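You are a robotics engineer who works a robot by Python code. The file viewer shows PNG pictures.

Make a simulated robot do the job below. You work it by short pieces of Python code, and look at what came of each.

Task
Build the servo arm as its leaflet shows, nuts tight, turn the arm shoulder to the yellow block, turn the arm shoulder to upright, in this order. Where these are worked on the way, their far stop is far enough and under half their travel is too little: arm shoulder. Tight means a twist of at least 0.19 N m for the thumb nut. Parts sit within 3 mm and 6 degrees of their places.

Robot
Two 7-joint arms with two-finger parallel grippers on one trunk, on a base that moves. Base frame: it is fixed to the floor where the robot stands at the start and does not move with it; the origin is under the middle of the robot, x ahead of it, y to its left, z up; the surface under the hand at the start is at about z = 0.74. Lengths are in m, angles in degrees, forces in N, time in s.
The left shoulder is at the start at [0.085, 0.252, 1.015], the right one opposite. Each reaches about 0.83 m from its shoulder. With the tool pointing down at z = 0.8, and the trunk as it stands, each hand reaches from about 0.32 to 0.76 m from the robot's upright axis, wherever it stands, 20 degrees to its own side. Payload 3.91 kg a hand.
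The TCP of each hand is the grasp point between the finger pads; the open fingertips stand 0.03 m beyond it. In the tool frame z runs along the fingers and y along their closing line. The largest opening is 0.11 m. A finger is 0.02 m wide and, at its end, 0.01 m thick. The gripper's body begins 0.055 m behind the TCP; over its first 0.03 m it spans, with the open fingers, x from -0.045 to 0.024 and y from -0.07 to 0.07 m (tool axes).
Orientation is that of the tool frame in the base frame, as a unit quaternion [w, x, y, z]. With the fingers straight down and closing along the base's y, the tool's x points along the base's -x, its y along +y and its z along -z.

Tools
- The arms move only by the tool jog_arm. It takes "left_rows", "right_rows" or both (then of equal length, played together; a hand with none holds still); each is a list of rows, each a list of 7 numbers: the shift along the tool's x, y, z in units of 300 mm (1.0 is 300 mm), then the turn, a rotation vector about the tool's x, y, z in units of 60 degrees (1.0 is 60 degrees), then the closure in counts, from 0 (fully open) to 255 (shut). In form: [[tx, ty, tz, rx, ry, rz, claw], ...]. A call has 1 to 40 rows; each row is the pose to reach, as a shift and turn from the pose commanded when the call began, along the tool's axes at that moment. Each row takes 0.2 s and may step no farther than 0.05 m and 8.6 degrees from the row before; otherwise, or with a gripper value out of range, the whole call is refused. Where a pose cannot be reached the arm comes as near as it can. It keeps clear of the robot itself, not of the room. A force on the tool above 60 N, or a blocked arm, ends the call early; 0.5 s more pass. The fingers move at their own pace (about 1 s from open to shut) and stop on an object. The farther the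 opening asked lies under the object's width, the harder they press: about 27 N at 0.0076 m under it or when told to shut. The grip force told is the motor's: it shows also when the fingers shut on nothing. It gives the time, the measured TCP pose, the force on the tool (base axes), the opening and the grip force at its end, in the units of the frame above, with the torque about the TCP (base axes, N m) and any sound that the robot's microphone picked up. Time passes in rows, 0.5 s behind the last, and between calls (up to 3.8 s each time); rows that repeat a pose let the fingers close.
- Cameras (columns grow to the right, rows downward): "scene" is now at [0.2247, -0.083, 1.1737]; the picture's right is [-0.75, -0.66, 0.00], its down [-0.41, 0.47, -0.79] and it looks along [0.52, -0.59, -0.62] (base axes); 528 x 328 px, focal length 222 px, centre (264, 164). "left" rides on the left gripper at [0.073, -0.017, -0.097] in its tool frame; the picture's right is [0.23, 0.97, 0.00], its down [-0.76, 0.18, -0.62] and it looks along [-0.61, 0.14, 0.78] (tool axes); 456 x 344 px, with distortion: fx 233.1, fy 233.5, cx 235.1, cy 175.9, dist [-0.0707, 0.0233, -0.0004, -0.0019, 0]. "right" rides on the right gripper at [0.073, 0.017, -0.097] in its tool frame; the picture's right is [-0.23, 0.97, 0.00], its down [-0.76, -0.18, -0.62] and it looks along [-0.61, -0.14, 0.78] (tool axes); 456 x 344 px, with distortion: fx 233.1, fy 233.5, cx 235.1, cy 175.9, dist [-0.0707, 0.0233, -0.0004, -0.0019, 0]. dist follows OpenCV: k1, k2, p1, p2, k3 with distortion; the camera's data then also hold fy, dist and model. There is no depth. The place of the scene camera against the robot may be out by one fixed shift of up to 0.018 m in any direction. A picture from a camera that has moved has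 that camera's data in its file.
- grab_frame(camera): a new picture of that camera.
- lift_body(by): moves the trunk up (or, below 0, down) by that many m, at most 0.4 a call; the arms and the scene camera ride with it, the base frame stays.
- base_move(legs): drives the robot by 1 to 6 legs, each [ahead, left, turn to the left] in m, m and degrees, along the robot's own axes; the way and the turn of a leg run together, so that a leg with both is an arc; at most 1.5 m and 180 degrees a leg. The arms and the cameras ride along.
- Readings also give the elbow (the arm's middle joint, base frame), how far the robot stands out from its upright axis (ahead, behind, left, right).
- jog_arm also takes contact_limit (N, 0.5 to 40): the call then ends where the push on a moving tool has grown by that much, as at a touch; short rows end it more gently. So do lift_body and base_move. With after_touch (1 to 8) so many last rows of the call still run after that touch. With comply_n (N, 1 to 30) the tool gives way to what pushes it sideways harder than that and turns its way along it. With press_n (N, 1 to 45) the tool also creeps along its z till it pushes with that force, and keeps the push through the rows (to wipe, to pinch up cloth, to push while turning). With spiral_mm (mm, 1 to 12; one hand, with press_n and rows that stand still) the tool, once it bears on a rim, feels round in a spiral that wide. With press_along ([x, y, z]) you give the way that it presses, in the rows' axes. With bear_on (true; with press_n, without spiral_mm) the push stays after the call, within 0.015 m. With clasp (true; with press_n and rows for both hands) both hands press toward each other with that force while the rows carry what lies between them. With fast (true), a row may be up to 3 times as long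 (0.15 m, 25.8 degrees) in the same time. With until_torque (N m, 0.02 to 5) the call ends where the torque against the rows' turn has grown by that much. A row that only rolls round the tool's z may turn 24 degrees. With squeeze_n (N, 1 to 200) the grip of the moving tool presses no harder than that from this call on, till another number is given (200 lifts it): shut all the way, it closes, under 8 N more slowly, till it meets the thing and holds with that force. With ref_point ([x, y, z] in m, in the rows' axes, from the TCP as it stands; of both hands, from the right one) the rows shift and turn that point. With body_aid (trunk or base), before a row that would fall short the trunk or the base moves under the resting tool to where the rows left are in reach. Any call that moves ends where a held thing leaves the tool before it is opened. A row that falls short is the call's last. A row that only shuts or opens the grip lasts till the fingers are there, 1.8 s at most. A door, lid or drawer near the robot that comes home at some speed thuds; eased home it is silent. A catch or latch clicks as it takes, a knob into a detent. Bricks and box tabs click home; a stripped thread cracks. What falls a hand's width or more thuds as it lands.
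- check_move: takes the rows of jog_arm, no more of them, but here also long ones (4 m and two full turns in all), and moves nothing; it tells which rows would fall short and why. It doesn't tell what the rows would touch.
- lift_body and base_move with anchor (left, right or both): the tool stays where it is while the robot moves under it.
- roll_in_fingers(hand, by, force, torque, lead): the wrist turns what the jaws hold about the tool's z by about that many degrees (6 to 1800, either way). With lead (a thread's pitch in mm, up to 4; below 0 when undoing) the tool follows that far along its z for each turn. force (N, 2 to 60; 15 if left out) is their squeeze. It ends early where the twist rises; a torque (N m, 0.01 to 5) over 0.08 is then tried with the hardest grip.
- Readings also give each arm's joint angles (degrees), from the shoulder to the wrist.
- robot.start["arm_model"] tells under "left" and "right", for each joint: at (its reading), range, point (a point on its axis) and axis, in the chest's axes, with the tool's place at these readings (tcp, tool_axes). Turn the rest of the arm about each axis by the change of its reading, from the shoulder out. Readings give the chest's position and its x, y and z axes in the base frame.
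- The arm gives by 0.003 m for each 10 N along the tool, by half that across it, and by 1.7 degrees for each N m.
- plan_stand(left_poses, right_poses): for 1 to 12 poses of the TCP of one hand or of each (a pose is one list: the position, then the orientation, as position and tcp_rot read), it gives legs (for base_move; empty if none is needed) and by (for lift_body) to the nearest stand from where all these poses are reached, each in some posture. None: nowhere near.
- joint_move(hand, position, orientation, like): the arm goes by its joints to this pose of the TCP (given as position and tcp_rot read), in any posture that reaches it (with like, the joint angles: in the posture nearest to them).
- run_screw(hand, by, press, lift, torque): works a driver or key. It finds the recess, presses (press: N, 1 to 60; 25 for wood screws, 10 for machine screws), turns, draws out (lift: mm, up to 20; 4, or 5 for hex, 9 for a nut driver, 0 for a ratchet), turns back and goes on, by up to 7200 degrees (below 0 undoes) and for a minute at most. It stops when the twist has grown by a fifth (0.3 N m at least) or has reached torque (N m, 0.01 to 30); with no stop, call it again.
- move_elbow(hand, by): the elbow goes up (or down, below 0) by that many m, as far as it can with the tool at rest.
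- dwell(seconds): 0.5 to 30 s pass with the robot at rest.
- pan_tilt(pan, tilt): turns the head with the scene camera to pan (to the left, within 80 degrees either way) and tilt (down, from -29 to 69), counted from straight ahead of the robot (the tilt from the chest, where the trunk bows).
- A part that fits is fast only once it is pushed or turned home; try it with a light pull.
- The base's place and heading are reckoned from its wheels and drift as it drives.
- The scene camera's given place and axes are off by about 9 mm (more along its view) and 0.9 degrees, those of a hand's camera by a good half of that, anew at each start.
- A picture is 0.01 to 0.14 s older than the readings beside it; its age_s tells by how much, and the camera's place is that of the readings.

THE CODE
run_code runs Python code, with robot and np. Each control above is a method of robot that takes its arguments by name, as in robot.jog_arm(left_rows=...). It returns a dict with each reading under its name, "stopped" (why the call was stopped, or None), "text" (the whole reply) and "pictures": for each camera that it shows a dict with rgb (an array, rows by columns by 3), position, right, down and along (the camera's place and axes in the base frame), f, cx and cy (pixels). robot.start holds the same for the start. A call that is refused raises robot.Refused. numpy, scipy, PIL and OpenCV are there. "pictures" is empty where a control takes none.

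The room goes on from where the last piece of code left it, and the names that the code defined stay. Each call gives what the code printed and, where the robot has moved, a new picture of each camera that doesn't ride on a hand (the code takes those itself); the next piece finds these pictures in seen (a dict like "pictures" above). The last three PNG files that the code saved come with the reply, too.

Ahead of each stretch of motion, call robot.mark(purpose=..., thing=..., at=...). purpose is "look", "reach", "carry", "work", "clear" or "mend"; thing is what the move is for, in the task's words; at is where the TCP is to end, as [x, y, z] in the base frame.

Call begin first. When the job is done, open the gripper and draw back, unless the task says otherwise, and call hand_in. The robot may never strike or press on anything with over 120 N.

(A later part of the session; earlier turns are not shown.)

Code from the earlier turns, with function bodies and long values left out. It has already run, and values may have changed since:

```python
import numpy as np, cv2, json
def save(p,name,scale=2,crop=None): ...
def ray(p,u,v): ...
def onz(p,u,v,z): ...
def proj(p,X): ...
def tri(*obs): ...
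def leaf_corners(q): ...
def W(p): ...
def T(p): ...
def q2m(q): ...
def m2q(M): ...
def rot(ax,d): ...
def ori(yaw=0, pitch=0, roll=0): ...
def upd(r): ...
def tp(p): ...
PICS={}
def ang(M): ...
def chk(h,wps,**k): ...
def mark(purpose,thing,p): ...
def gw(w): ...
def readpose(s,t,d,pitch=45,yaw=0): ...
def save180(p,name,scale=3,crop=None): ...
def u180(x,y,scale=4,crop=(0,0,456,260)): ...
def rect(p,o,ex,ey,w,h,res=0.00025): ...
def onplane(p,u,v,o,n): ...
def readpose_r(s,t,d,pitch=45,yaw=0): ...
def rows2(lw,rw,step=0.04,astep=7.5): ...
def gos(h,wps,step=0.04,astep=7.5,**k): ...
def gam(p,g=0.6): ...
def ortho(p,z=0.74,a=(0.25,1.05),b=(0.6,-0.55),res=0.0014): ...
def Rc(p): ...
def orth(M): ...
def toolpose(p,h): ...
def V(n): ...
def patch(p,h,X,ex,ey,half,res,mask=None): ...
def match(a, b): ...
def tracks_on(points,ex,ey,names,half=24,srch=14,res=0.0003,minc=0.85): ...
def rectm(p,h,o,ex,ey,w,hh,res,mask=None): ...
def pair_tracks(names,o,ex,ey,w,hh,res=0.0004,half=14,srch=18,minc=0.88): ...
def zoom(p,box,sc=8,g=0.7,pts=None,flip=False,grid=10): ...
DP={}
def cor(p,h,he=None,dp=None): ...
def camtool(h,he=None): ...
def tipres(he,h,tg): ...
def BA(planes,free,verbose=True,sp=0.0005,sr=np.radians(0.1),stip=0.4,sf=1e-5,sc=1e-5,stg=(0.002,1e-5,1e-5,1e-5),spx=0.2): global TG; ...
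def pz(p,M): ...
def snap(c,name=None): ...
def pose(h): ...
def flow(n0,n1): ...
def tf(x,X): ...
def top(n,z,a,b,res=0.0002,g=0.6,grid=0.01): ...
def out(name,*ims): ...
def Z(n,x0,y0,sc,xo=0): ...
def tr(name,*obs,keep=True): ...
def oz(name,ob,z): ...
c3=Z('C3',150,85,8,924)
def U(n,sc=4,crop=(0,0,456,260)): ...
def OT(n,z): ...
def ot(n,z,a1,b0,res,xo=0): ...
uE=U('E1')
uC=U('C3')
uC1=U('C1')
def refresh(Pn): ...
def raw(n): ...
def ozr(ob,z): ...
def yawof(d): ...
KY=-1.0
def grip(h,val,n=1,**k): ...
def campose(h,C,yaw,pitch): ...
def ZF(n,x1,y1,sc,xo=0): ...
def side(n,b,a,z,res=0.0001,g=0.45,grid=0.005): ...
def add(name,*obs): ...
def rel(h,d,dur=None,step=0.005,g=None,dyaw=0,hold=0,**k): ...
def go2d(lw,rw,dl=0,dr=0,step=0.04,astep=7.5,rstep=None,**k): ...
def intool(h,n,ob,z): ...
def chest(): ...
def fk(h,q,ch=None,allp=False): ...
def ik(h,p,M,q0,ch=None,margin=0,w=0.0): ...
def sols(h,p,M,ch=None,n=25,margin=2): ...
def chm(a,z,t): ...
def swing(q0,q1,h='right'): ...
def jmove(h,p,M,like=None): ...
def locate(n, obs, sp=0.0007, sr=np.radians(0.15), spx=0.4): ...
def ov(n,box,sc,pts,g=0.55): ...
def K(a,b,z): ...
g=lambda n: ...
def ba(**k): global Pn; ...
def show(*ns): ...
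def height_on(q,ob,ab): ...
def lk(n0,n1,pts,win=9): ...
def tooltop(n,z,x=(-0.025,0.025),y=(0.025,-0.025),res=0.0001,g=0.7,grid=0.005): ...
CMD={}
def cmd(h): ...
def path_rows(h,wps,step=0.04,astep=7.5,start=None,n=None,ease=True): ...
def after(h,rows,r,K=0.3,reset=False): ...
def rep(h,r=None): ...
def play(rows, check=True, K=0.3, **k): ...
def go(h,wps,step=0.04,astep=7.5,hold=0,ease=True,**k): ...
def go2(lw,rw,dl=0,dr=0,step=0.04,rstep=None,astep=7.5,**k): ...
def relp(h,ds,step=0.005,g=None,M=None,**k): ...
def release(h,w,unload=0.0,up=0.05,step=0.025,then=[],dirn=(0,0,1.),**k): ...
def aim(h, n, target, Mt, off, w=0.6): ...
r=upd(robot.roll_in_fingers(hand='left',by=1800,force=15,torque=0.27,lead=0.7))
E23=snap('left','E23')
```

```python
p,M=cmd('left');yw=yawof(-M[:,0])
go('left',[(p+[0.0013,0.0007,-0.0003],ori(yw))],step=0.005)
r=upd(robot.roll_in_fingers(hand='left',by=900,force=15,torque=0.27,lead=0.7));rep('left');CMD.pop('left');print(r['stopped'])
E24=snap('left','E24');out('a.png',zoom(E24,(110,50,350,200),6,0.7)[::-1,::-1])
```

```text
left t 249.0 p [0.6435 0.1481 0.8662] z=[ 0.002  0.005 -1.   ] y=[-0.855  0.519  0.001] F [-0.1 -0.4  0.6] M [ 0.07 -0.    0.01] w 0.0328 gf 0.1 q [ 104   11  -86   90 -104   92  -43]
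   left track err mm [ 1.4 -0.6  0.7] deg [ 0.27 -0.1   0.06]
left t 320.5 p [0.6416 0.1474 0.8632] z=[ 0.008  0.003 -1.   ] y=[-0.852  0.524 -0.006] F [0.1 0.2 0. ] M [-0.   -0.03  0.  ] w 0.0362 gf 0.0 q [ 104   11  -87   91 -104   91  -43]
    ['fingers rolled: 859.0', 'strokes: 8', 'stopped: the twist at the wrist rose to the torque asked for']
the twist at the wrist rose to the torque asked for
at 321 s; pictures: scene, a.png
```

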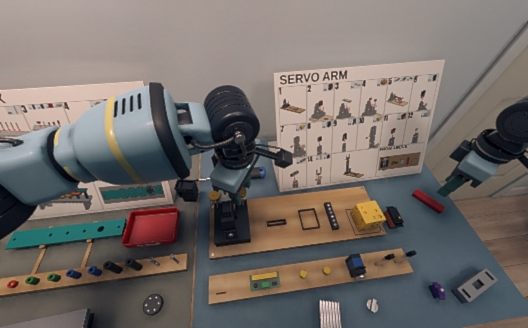

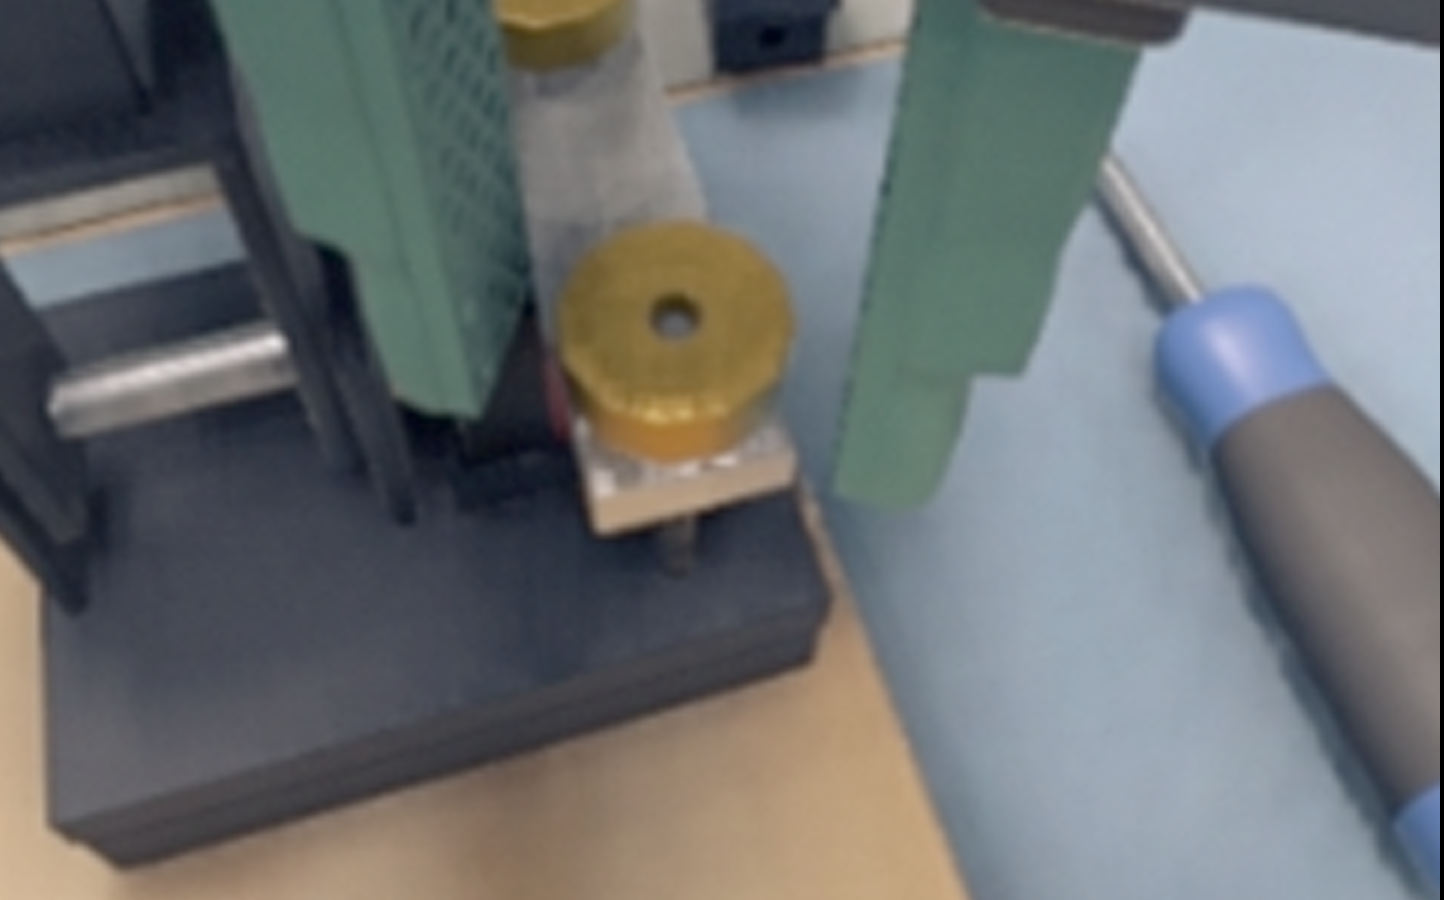

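```python
p,M=cmd('left')
mark('reach','first thumb nut',(0.6435,0.2065,0.865))
go('left',[(p+[0,0,0.018],None),((0.6435,0.2,0.884),ori(50)),((0.6435,0.2065,0.878),None),((0.6435,0.2065,0.865),None)],step=0.018)
E25=snap('left','E25');out('b.png',tooltop('E25',0.024))
```

```text
left t 322.4 p [0.6432 0.2073 0.8657] z=[ 0.004 -0.001 -1.   ] y=[-0.766  0.643 -0.004] F [ 0.2 -0.3 -0.3] M [-0.01  0.02  0.  ] w 0.0335 gf 0.0 q [ 104   21  -86   98 -103   90  -54]
   left track err mm [-0.3  0.8  0.7] deg [-0.06 -0.25  0.01]
at 322 s; pictures: scene, b.png
```

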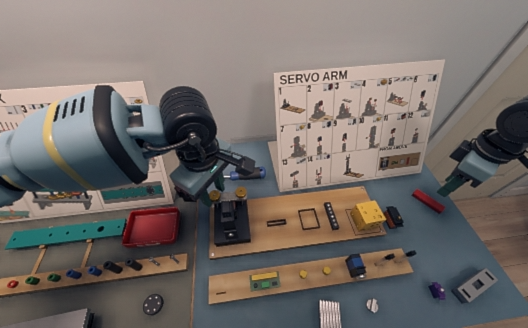

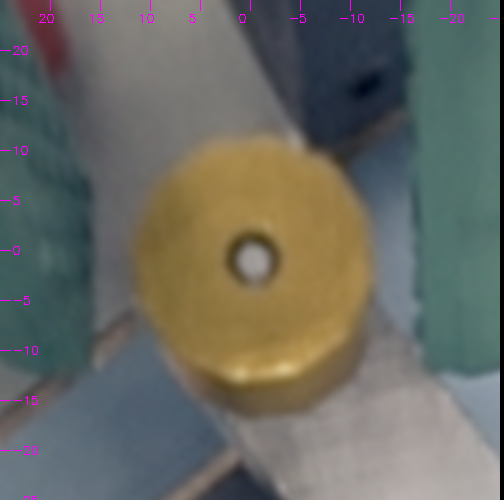

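```python
mark('work','first thumb nut',(0.6435,0.2065,0.865))
r=upd(robot.roll_in_fingers(hand='left',by=400,force=20,torque=0.27,lead=0.5));rep('left');CMD.pop('left');print(r['stopped'])
E26=snap('left','E26');out('a.png',zoom(E25,(110,50,350,200),4,0.7)[::-1,::-1],zoom(E26,(110,50,350,200),4,0.7)[::-1,::-1])
```

```text
left t 331.9 p [0.6441 0.2074 0.8658] z=[ 0.003 -0.003 -1.   ] y=[-0.729  0.685 -0.005] F [-0.2 -0.  -0.1] M [-0.03  0.   -0.03] w 0.0356 gf 0.1 q [ 104   21  -86   98 -103   90  -57]
    ['fingers rolled: 2.0', 'strokes: 2', 'stopped: the twist at the wrist rose to the torque asked for']
the twist at the wrist rose to the torque asked for
at 332 s; pictures: scene, a.png
```

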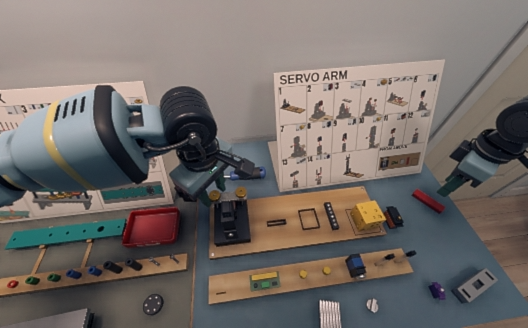

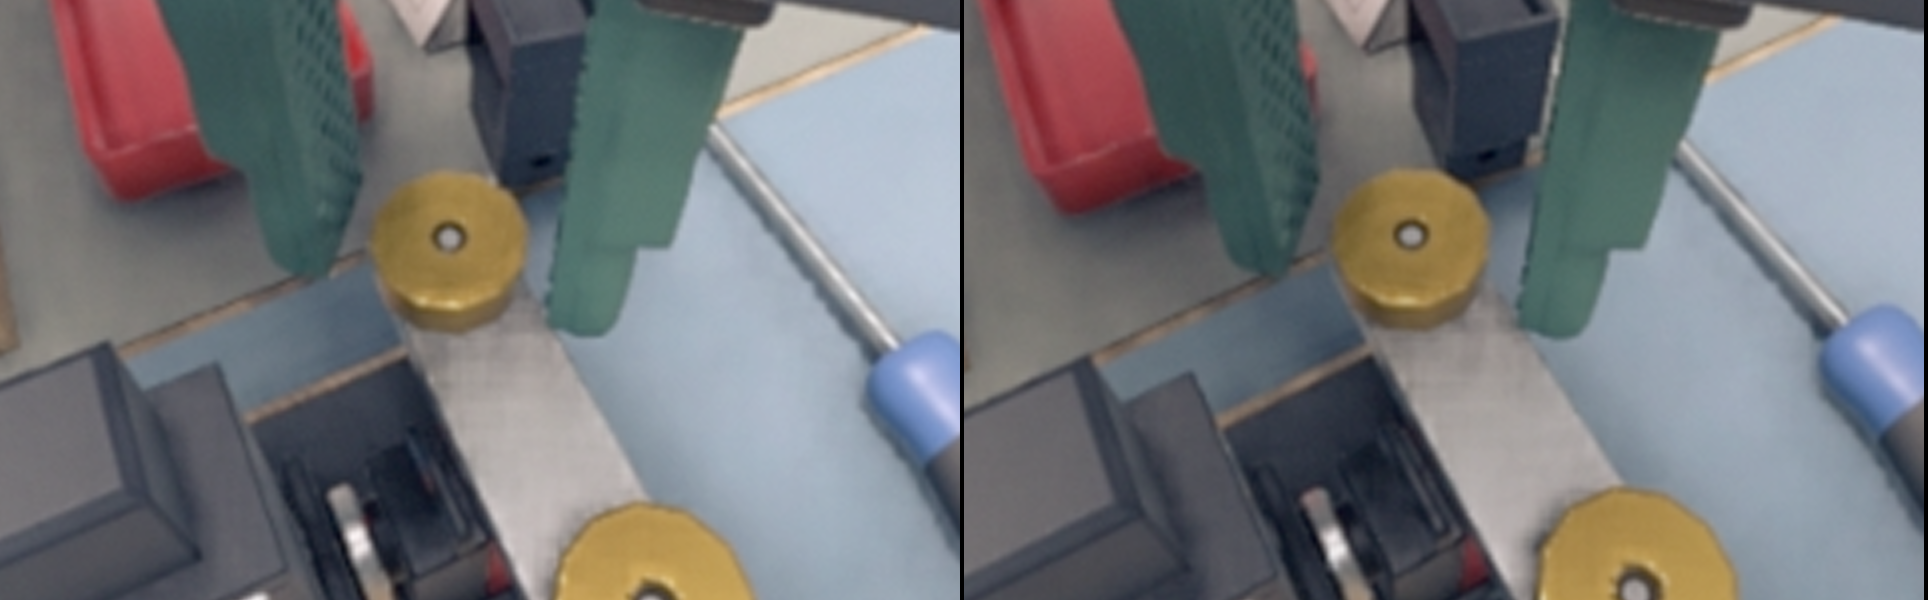

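```python
p,M=cmd('left')
mark('reach','green circuit board',(0.478,0.125,0.84))
go('left',[(p+[0,0,0.035],None),((0.635,0.17,0.935),ori(35)),((0.585,0.065,0.87),ori(0),gw(0.075))])
H1=snap('left','H1');save180(gam(H1,0.6),'a.png',4,(0,0,456,260))
save(gam(snap('scene','S8'),0.7),'b.png',5,(190,170,450,328))
```

```text
left t 334.7 p [0.5837 0.0661 0.8692] z=[-0.002  0.002 -1.   ] y=[-0.     1.     0.002] F [-0.4 -0.1  0.3] M [-0.02  0.05  0.  ] w 0.0749 gf 0.1 q [ 106   -1  -90   89 -102   90  -90]
   left track err mm [-1.3  1.1 -0.8] deg [0.14 0.09 0.02]
at 335 s; pictures: scene, a.png, b.png
```

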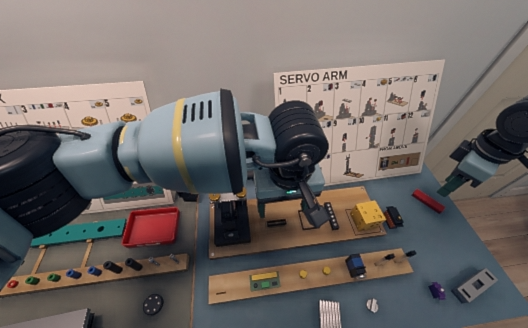

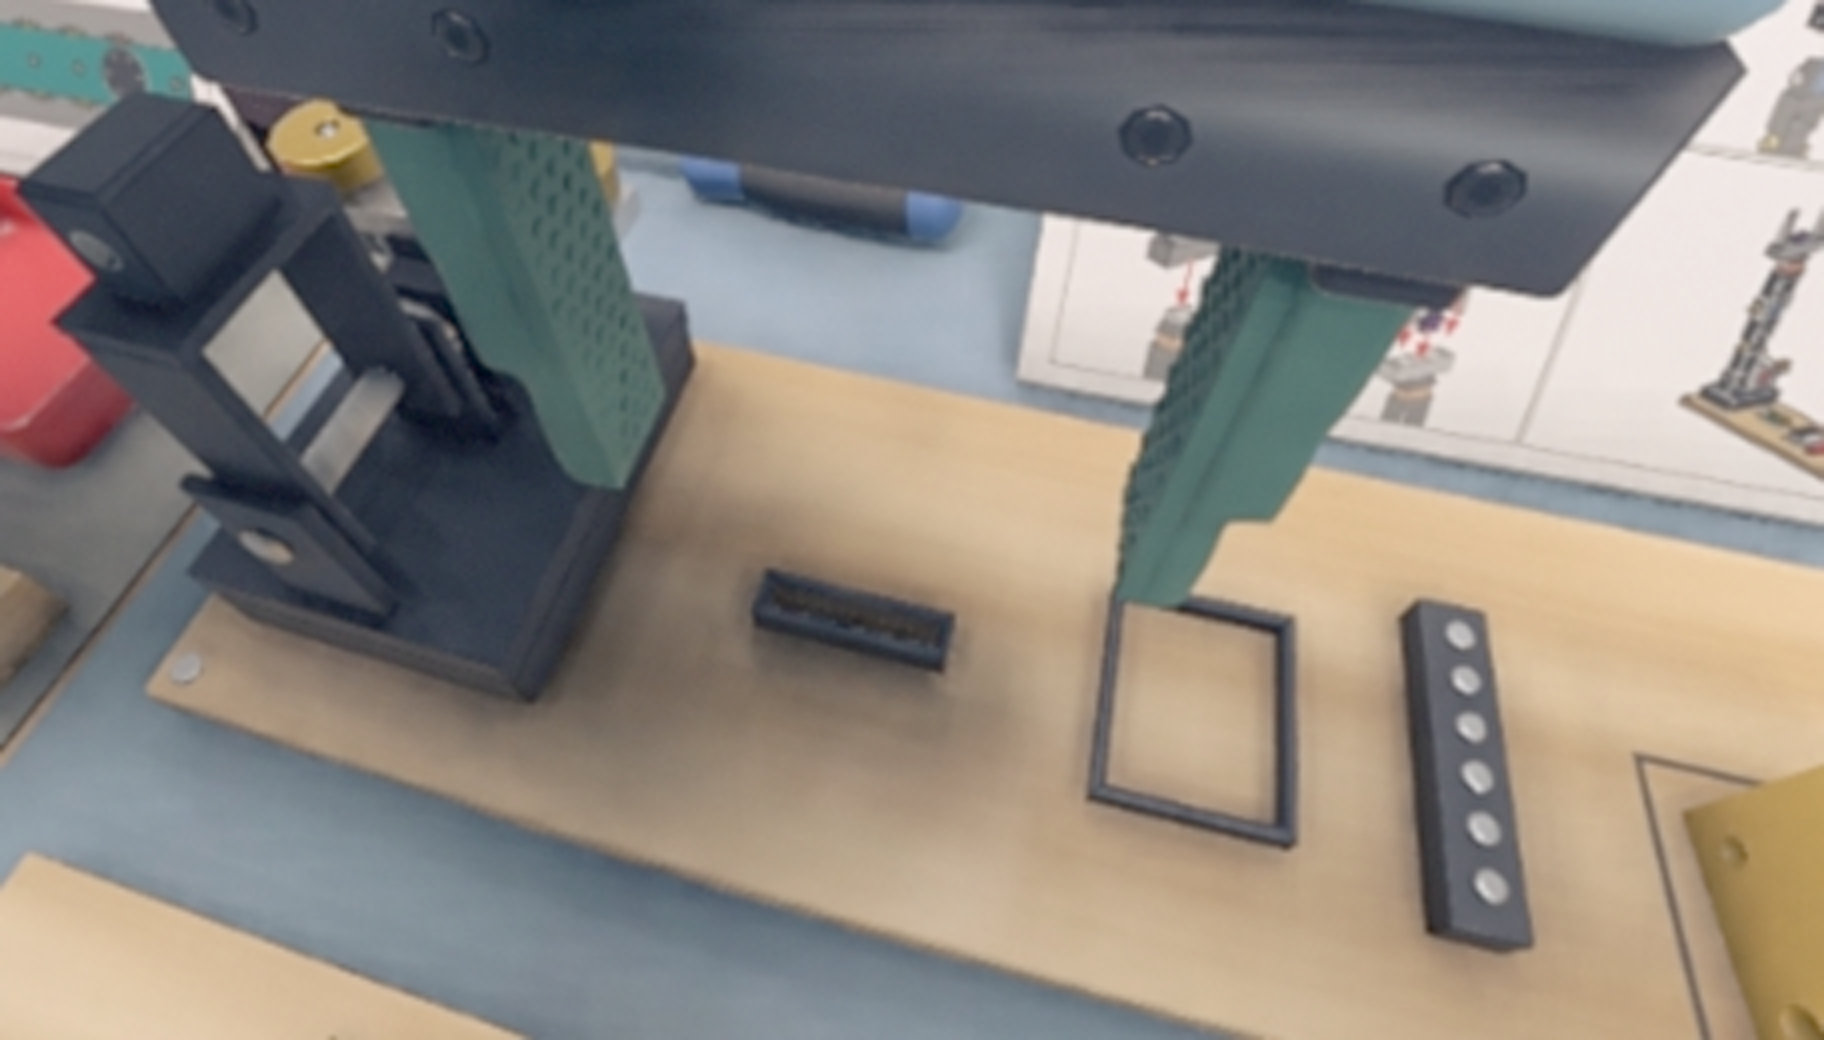

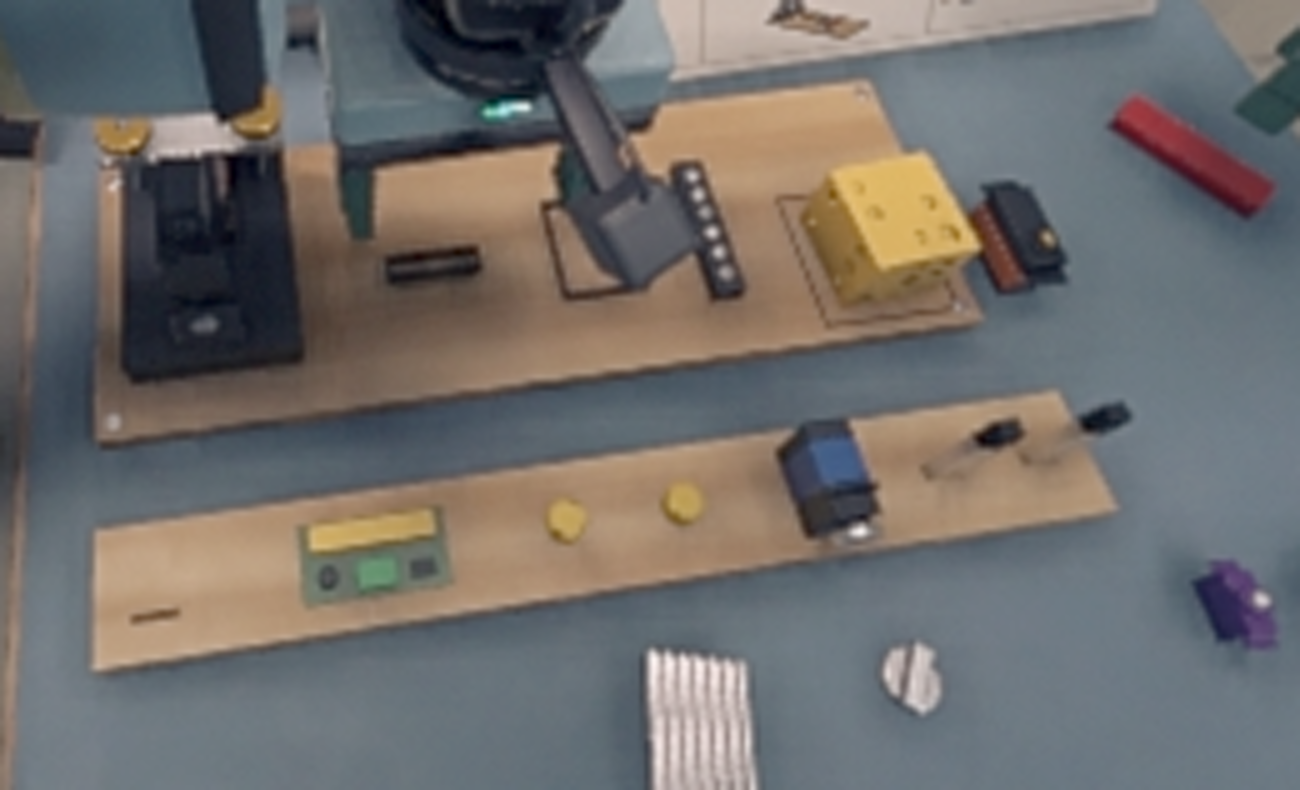

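```python
out('a.png',zoom(PICS['H1'],(60,10,280,130),8,0.7)[::-1,::-1])
out('b.png',zoom(PICS['C1'],(100,0,220,90),7,0.7)[::-1,::-1],zoom(PICS['E1'],(0,115,130,185),7,0.7)[::-1,::-1])
out('c.png',zoom(PICS['H1'],(345,100,456,245),7,0.45)[::-1,::-1],zoom(PICS['E8'],(0,100,230,200),4,0.7)[::-1,::-1])
```

```text
at 335 s; pictures: a.png, b.png, c.png
```

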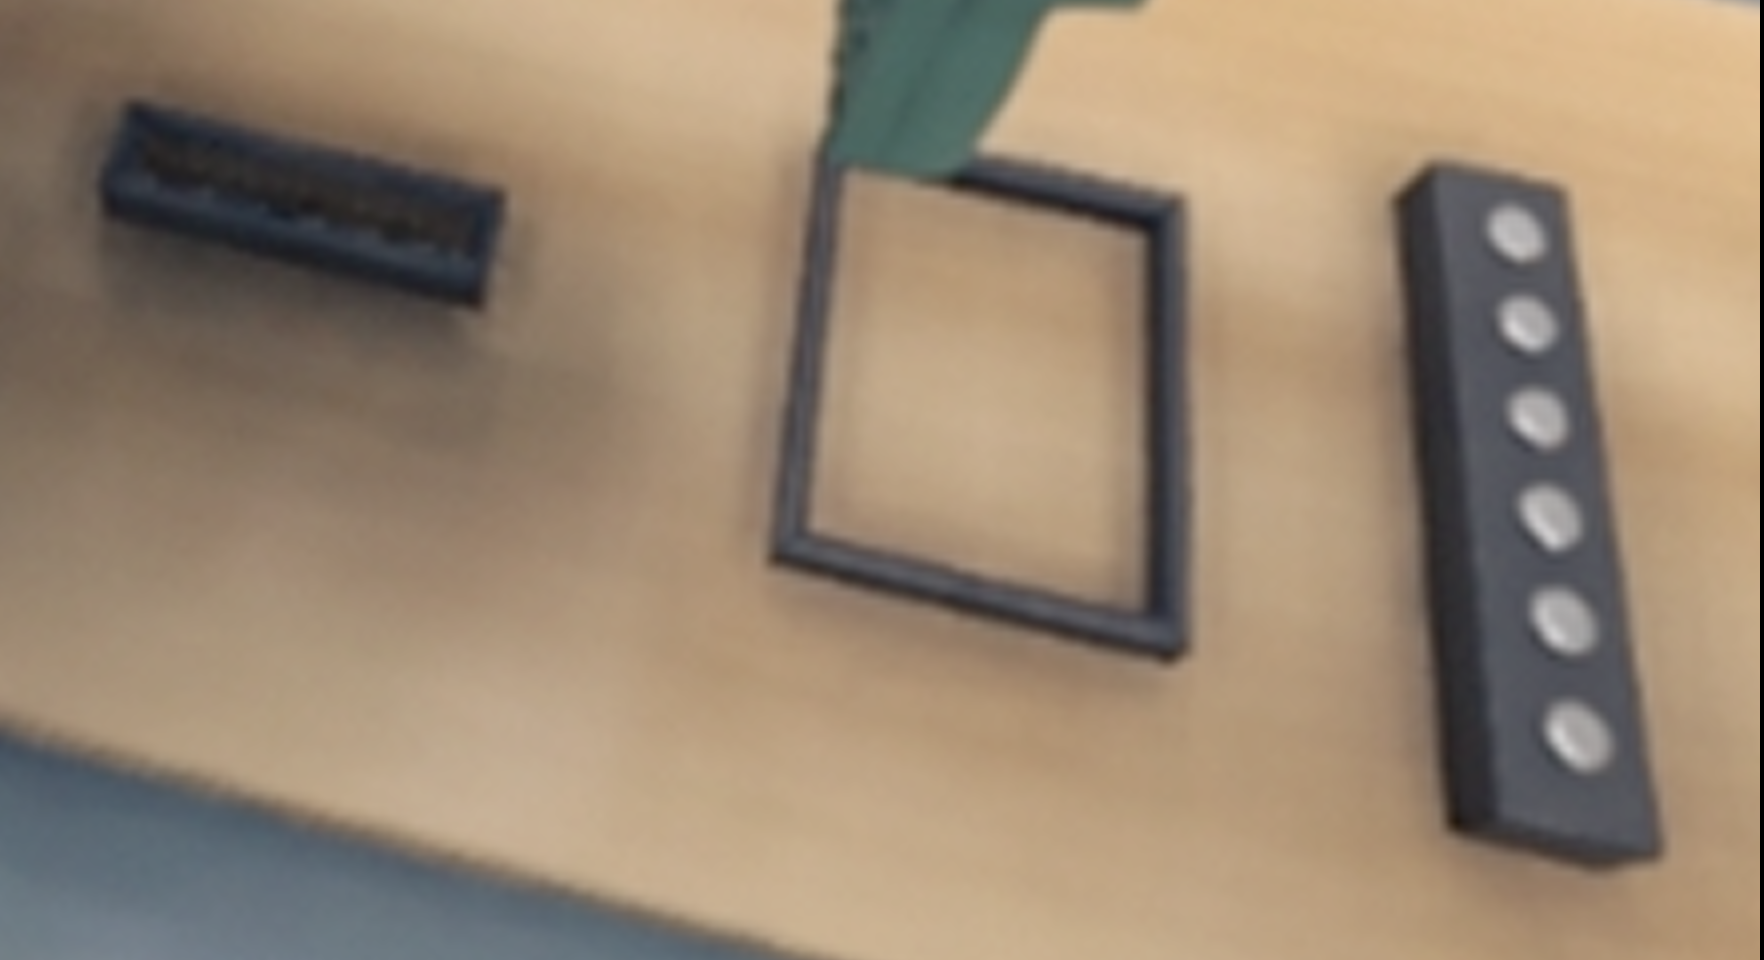

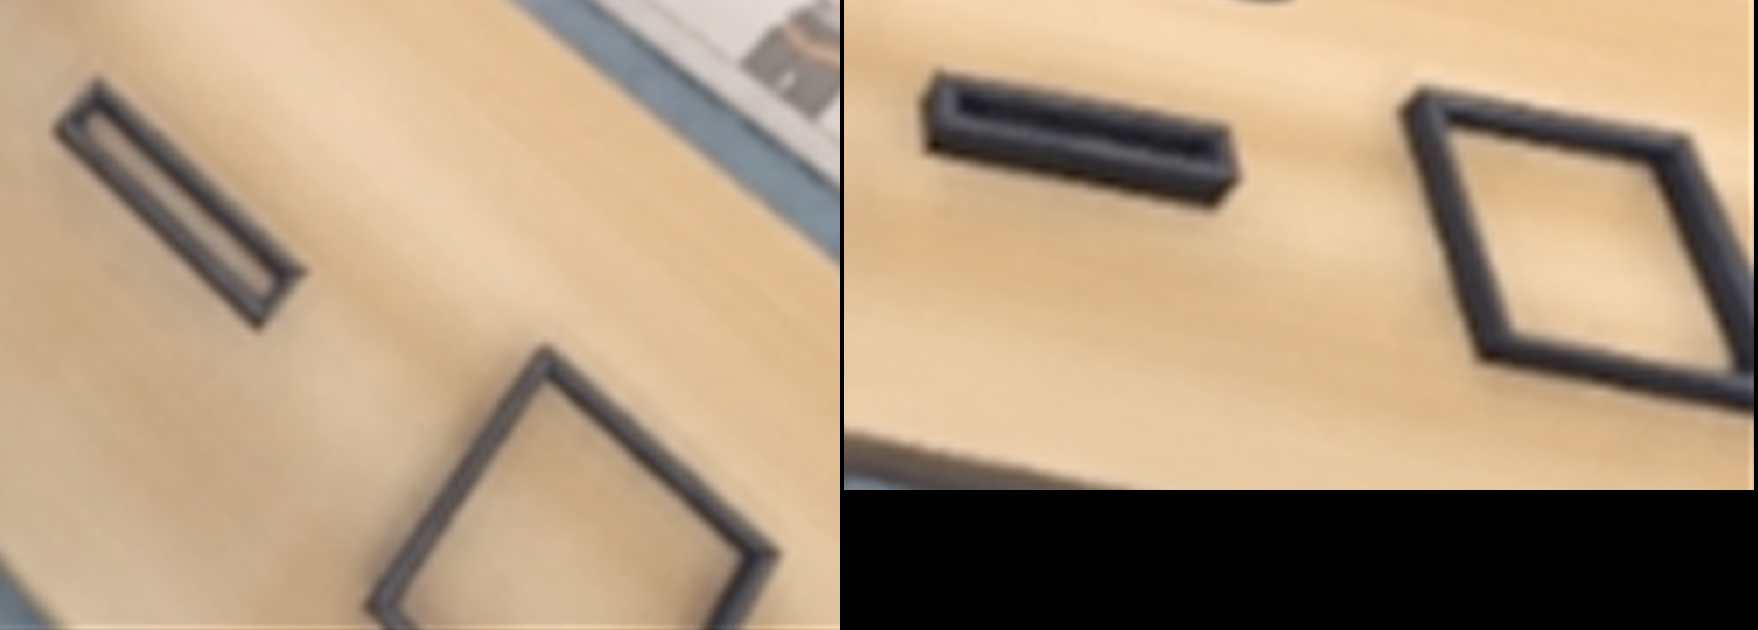

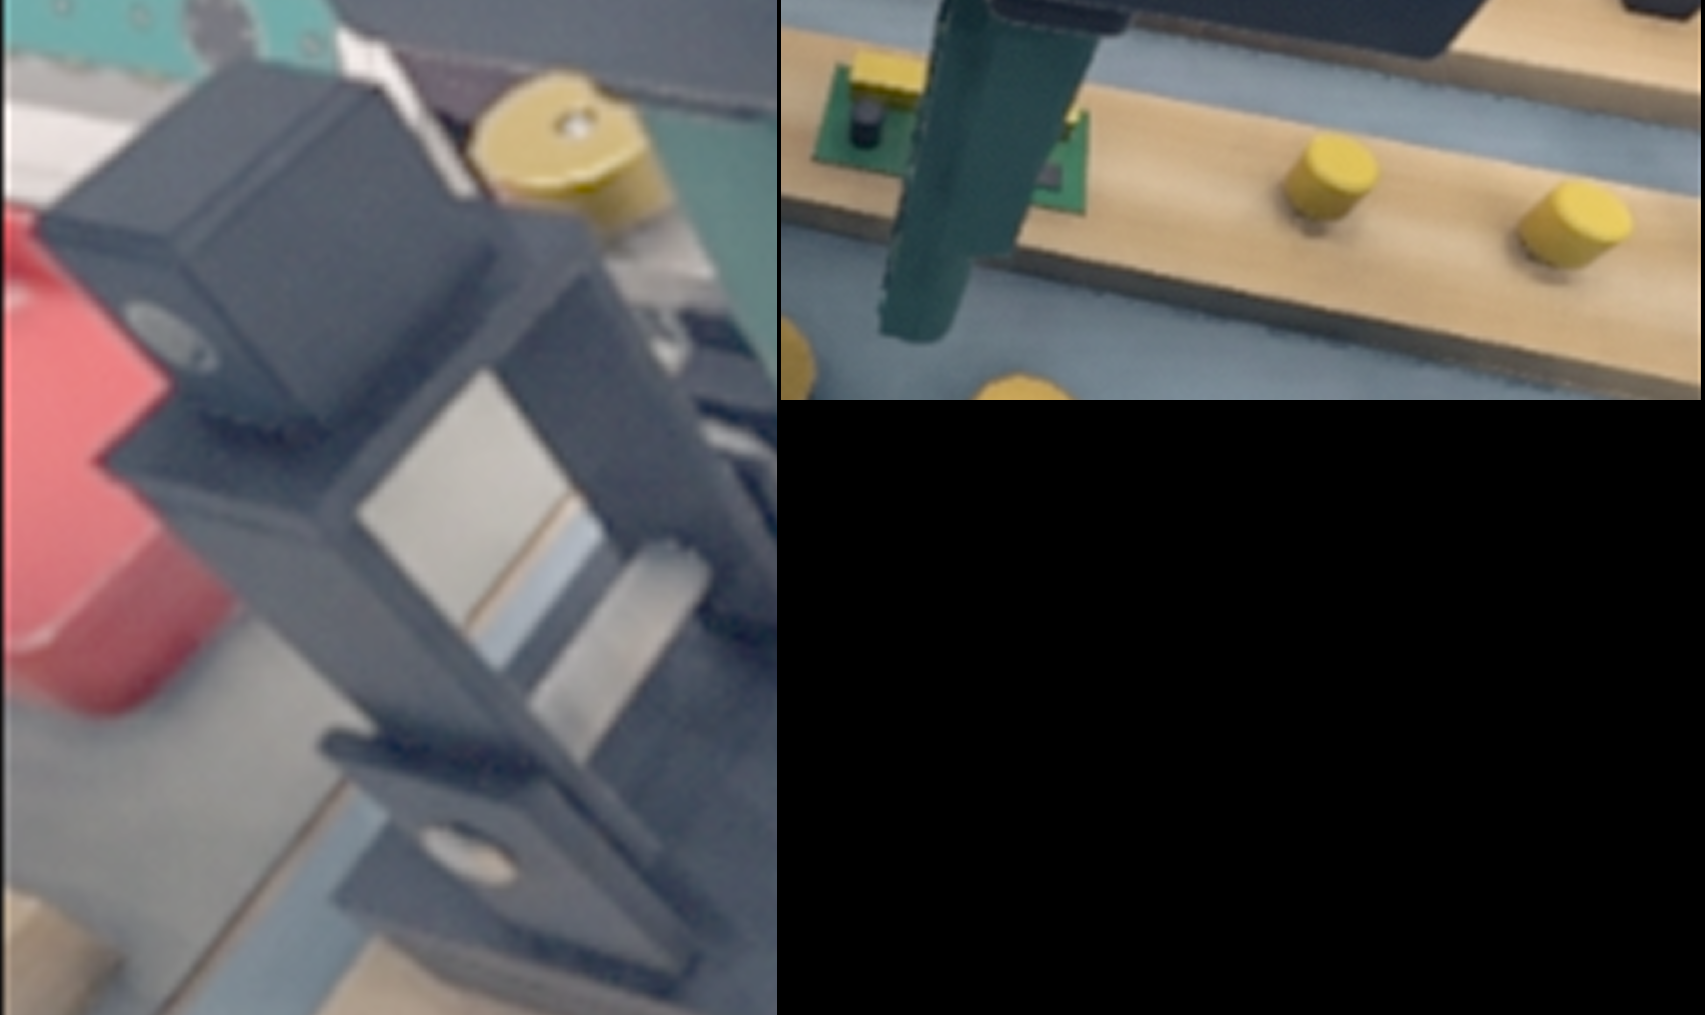

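```python
h1=ZF('H1',280,130,8);c1b=ZF('C1',220,90,7);e1b=ZF('E1',130,185,7,844);h1c=ZF('H1',456,245,7);e8c=ZF('E8',230,200,4,781);uH=U('H1');uD=U('D1');u8=U('E8',3)
tr('skBL',h1(131,98),c1b(97,78),e1b(935,70))
tr('skBR',h1(509,194),c1b(308,271),e1b(1229,126))
tr('skFRb',h1(482,311),c1b(258,331),e1b(1216,210))
tr('skFLb',h1(102,213),e1b(924,153))
tr('sinkBL',c1b(545,344),e1b(1419,88),uC(1546,578))
tr('sinkBR',h1(1187,200),c1b(782,552),e1b(1690,138))
tr('sinkFLb',h1(767,563),e1b(1478,360),c1b(364,607))
tr('scr1',h1(1579,737),uD(100,507),u8(1341,158));tr('scr2',h1(1564,620),uD(124,473),u8(1329,137));tr('scr3',h1(1550,517),uD(147,443))
add('scrFL',uH(186,668));add('stLt',h1c(577,126));add('axle',h1c(467,853));add('sFL',h1c(95,462));add('btFL',h1c(331,901));add('bbFR',uH(531,702))
tr('pinH',h1c(172,336),c3(1135,640))
add('pcbBL',e8c(836,64));tr('pcbFL',e8c(813,160),uE(1122,817));tr('pcbFR',e8c(1085,212),uE(1421,889));add('cap',e8c(868,108))
tr('hdBL',e8c(855,51),uE(1163,686),uC(1124,923),uC1(616,883));tr('hdFL',e8c(849,79),uE(1158,727),uC(1119,964),uC1(587,906));tr('hdBR',uE(1406,737),uC(1333,973));tr('hdFR',uE(1408,785),uC(1332,1018))
tr('pin1',e8c(1340,160),uE(1710,860));
ba(verbose=False);show('skBL','skBR','skFRb','skFLb','sinkBL','sinkBR','sinkFLb','scr1','scr2','scr3','pinH','axle','sFL','sFR','shBL','pcbBL','pcbFL','pcbFR','cap','hdBL','hdFL','hdBR','hdFR','pin1');print(DP['H1'])
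out('a.png',top('H1',0.7585,(0.555,0.635),(0.105,-0.075),0.00011,0.6,0.005))
out('b.png',top('E1',0.7525,(0.45,0.50),(0.16,0.08),0.0001,0.7,0.005),top('E1',0.7605,(0.45,0.50),(0.16,0.08),0.0001,0.7,0.005))
```

```text
skBL     [600.6  96.9 761.2] [ 0.1 -0.2 -0.1  0.1 -0.  -0. ]
skBR     [599.6  50.4 761.3] [ 0.1  0.2 -0.  -0.4  0.2  0.2]
skFRb    [588.2  50.9 753.6] [-0.1  0.3  0.1 -0.6  0.3  0.3]
skFLb    [588.5  97.3 754.4] [-0.1 -0.2  0.1  0.1]
sinkBL   [618.1  14.9 758.7] [ 0.  -0.3  0.7  0.2 -0.5 -0.1]
sinkBR   [617.4 -28.1 758.9] [ 0.3 -0.  -0.3 -0.8  0.4  0.4]
sinkFLb  [568.   15.7 753.3] [ 0.   0.2  0.3  0.2  0.  -0.5]
scr1     [565.5 -61.5 764.4] [ 1.6 -0.  -0.9 -1.6 -1.   2.2]
scr2     [576.6 -61.6 764.6] [ 1.7  0.4 -0.7 -1.6 -1.1  2. ]
scr3     [587.1 -62.2 766.5] [-0.2  1.1  0.3 -0.8]
scrFL    [545.4 226.5 754.6] [ 0.4 -0.1  0.   0.  -0.1  0.  -0.5  0.4]
stLt     [643.1 206.5 841. ] [ 0.3 -0.   0.1  0.9 -0.   0.3  0.2 -0.3  0.1 -0.4  0.3 -0.2 -0.7 -0.3]
axle     [560.1 179.3 811.8] [ 0.4  0.  -0.1 -0.  -0.6  0.2]
sFL      [567.4 191.7 865.1] [ 0.5  0.2 -0.2  0.3 -0.9 -0.4]
btFL     [559.2 218.4 780.9] [ 0.4 -0.2  0.1  0.1 -0.1  0.3 -0.5  0. ]
bbFR     [558.9 141.1 755.3] [ 0.3 -0.1 -0.  -0.  -0.3  0.3]
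pinH     [573.4 178.9 878. ] [ 0.  -0.2 -0.   0.1]
pcbBL    [491.  151.7 751. ] [-0.3  0.1  0.1 -0.4 -0.1 -0.2  0.2  0.3]
pcbFL    [462.3 151.8 748.4] [ 0.1 -0.  -0.1  0. ]
pcbFR    [461.1  89.8 749.3] [ 0.2 -0.1 -0.2  0.1]
cap      [469.3 141.6 761.7] [ 0.   0.2 -0.2  0.1 -0.4  0.   0.5 -0.3]
hdBL     [488.9 147.1 759. ] [ 0.1  0.2  0.2  0.3  0.2  0.2  0.  -0.7]
hdFL     [479.4 147.7 759.5] [ 0.8  0.3 -0.   0.2  0.1  0.4 -0.1 -1.1]
hdBR     [489.1  93.1 757.4] [-0.6 -0.3  0.5  0.3]
hdFR     [479.1  93.5 756.6] [-0.5 -0.2  0.4  0.2]
pin1     [474.   40.7 766.4] [ 0.6 -0.2 -0.7  0.1]
cost img 228.8 prior 47.1 tip 8.2 step 2.7166059466993298e-05 TG [ 9.3743 30.0001 55.1     0.0001] [0.0995 0.01   0.01   0.01  ]
left mm [ 0.92 -1.39 -3.25] +- [0.33 0.33 0.33] deg [-0.05 -1.12 -0.17] +- [0.1  0.12 0.07] intr [-0. -0.  0.] [0. 0. 0.] tip [ 0.  -0.1 -0.1  0.   0.1 -0.4 -0.1  0.5]
right mm [-2.24  4.76  3.44] +- [0.36 0.37 0.34] deg [-0.05 -0.59  0.13] +- [0.12 0.14 0.08] intr [-0. -0. -0.] [0. 0. 0.] tip [-0.2 -0.1  0.1  0.1 -0.1  0.7 -0.  -0.6]
skBL [600.8  96.8 762.5]
skBR [599.1  50.7 763.4]
skFRb [587.7  51.2 755.9]
skFLb [588.7  97.2 755.8]
sinkBL [617.3  15.4 761.5]
sinkBR [616.4 -26.8 761.8]
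sinkFLb [567.7  16.4 755.9]
scr1 [566.3 -62.1 764.1]
scr2 [577.3 -62.2 764.2]
scr3 [587.7 -62.6 764. ]
pinH [573.7 178.7 877.7]
axle [560.3 179.1 811.9]
sFL [567.6 191.6 865.1]
sFR [567.1 167.2 865.8]
shBL [605.6 190.5 866.2]
pcbBL [491.4 151.6 752.6]
pcbFL [462.3 151.8 750.9]
pcbFR [461.5  90.1 751.5]
cap [469.5 141.6 763.7]
hdBL [488.9 147.  761. ]
hdFL [479.4 147.4 761.3]
hdBR [489.   94.1 760.6]
hdFR [479.2  94.3 759.7]
pin1 [474.6  41.1 767.9]
[ 0.0006  0.0004 -0.0008  0.001  -0.0014 -0.0006]
at 335 s; pictures: a.png, b.png
```

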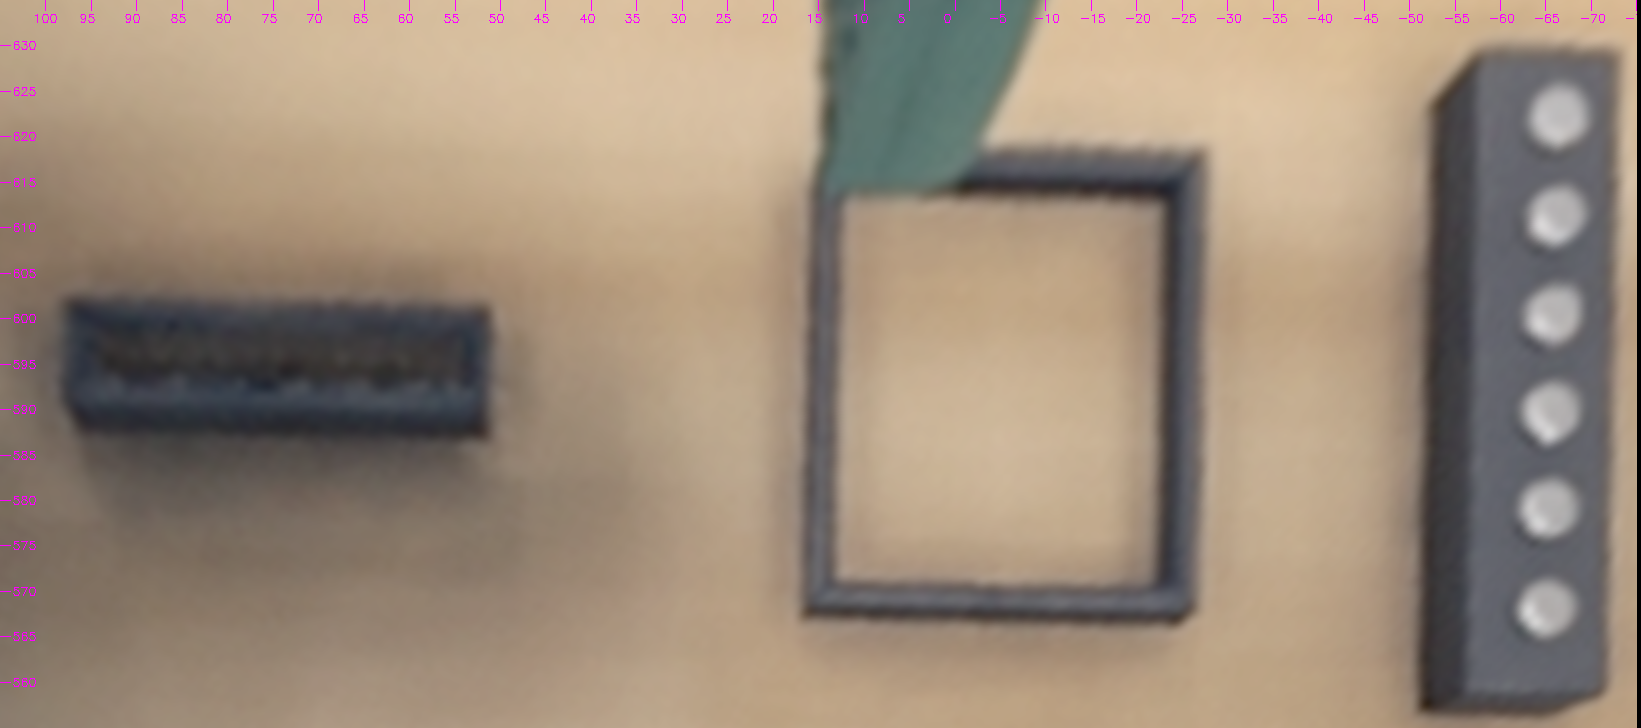

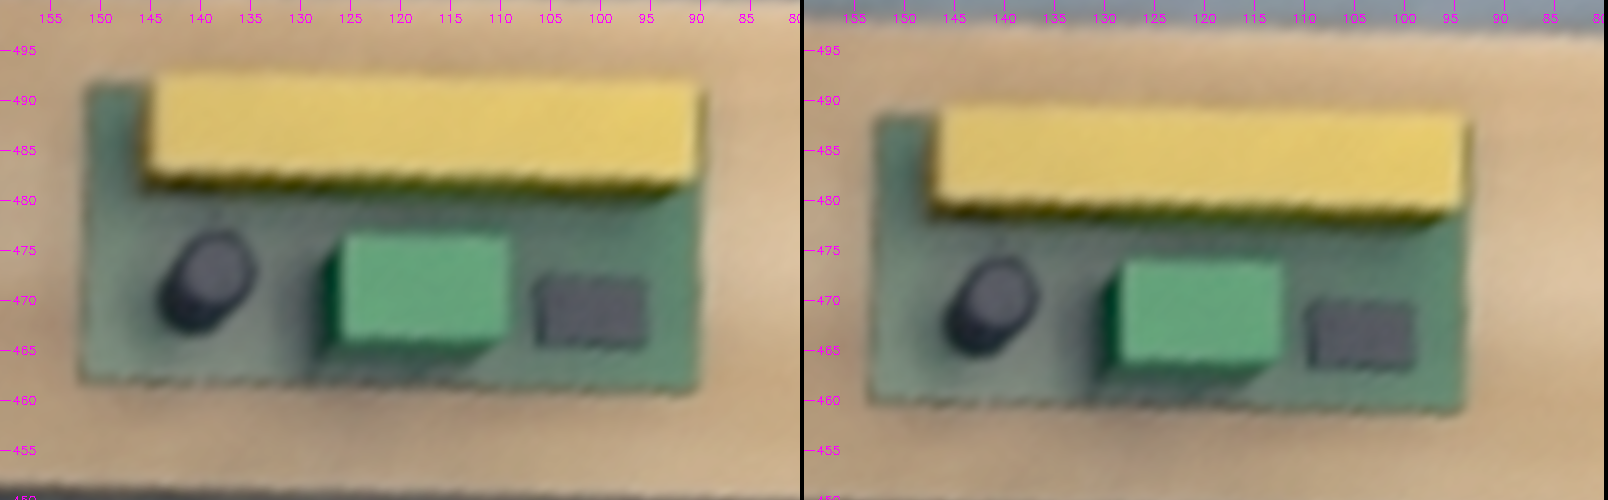

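```python
mark('reach','green circuit board',(0.48,0.1207,0.784))
go('left',[((0.49,0.115,0.85),ori(KY),gw(0.068)),((0.48,0.1207,0.81),None)])
H2=snap('left','H2');out('a.png',top('H2',0.7605,(0.45,0.50),(0.165,0.075),0.0001,0.7,0.005));print(H2['tool'][0],cmd('left')[0])
```

```text
left t 336.5 p [0.4805 0.1212 0.8093] z=[ 0.001  0.001 -1.   ] y=[0.019 1.    0.001] F [-0.4  0.7  0.1] M [-0.01  0.01 -0.01] w 0.0679 gf 0.0 q [  99    7  -98  113 -111   88  -74]
   left track err mm [ 0.5  0.5 -0.7] deg [ 0.05 -0.07 -0.1 ]
[0.4805 0.1212 0.8093] [0.4802 0.1209 0.8098]
at 336 s; pictures: scene, a.png
```

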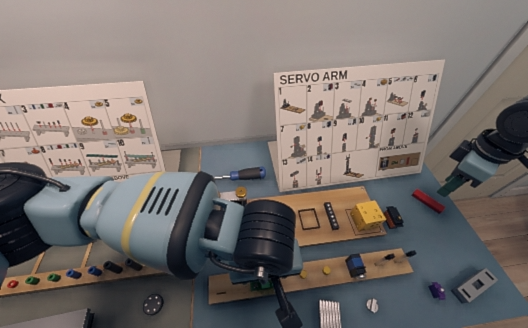

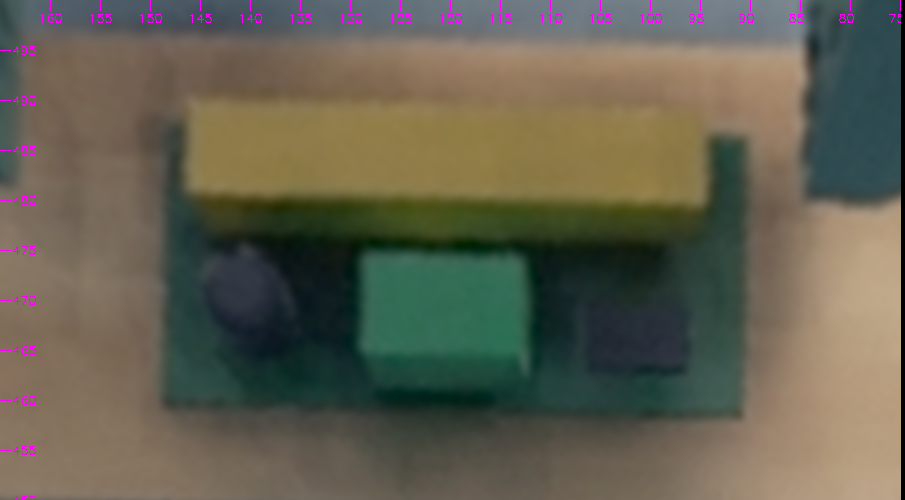

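```python
G2=snap('right','G2');g2=ZF('G2',270,160,9)
out('a.png',zoom(G2,(195,45,270,160),9,0.8)[::-1,::-1],zoom(PICS['D1'],(145,80,225,160),9,0.8)[::-1,::-1])
```

```text
at 336 s; pictures: a.png
```

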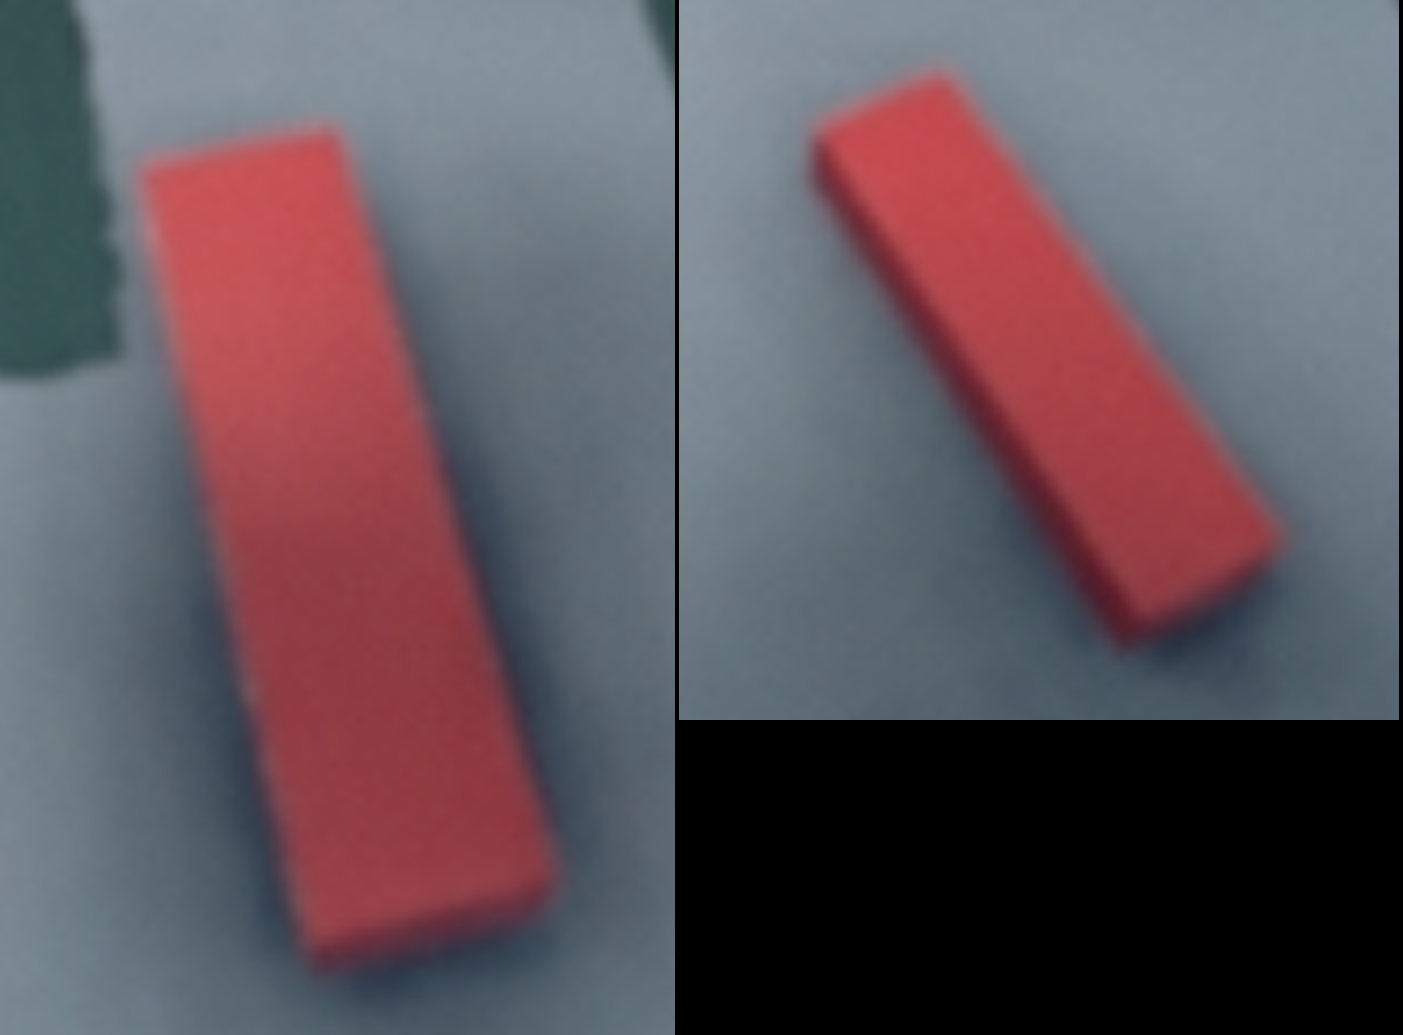

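```python
dz_=ZF('D1',225,160,9,679)
cs=[((141,163),(815,131)),((340,122),(945,66)),((561,868),(1289,537)),((307,940),(1138,625))]
for i,(a,b) in enumerate(cs): tr('cv%d'%i,g2(*a),dz_(*b),keep=False)
tr('cvb',g2(316,974),dz_(1124,654),keep=False)
Cn=np.array([ozr(g2(*a),0.752) for a,b in cs]);cvC=Cn.mean(0);cvY=yawof(Cn[0]+Cn[1]-Cn[2]-Cn[3]);print(cvC,cvY,np.linalg.norm(Cn[0]-Cn[3]),np.linalg.norm(Cn[0]-Cn[1]))
```

```text
cv0      [ 621.8 -309.4  753.3] [ 0.1 -1.   0.1  0.7]
cv1      [ 633.1 -326.4  754.1] [ 0.  -0.5  0.   0.4]
cv2      [ 572.6 -367.1  753.5] [-0.3 -1.4  0.4  0.8]
cv3      [ 560.9 -349.5  751.4] [-0.2 -1.3  0.4  0.8]
cvb      [ 561.  -350.2  740.7] [-0.2 -0.9  0.3  0.6]
[ 0.5984 -0.3375  0.752 ] 33.477899742568496 0.07389639623445562 0.020611721346008846
at 336 s; pictures: none, as the robot has not moved
```

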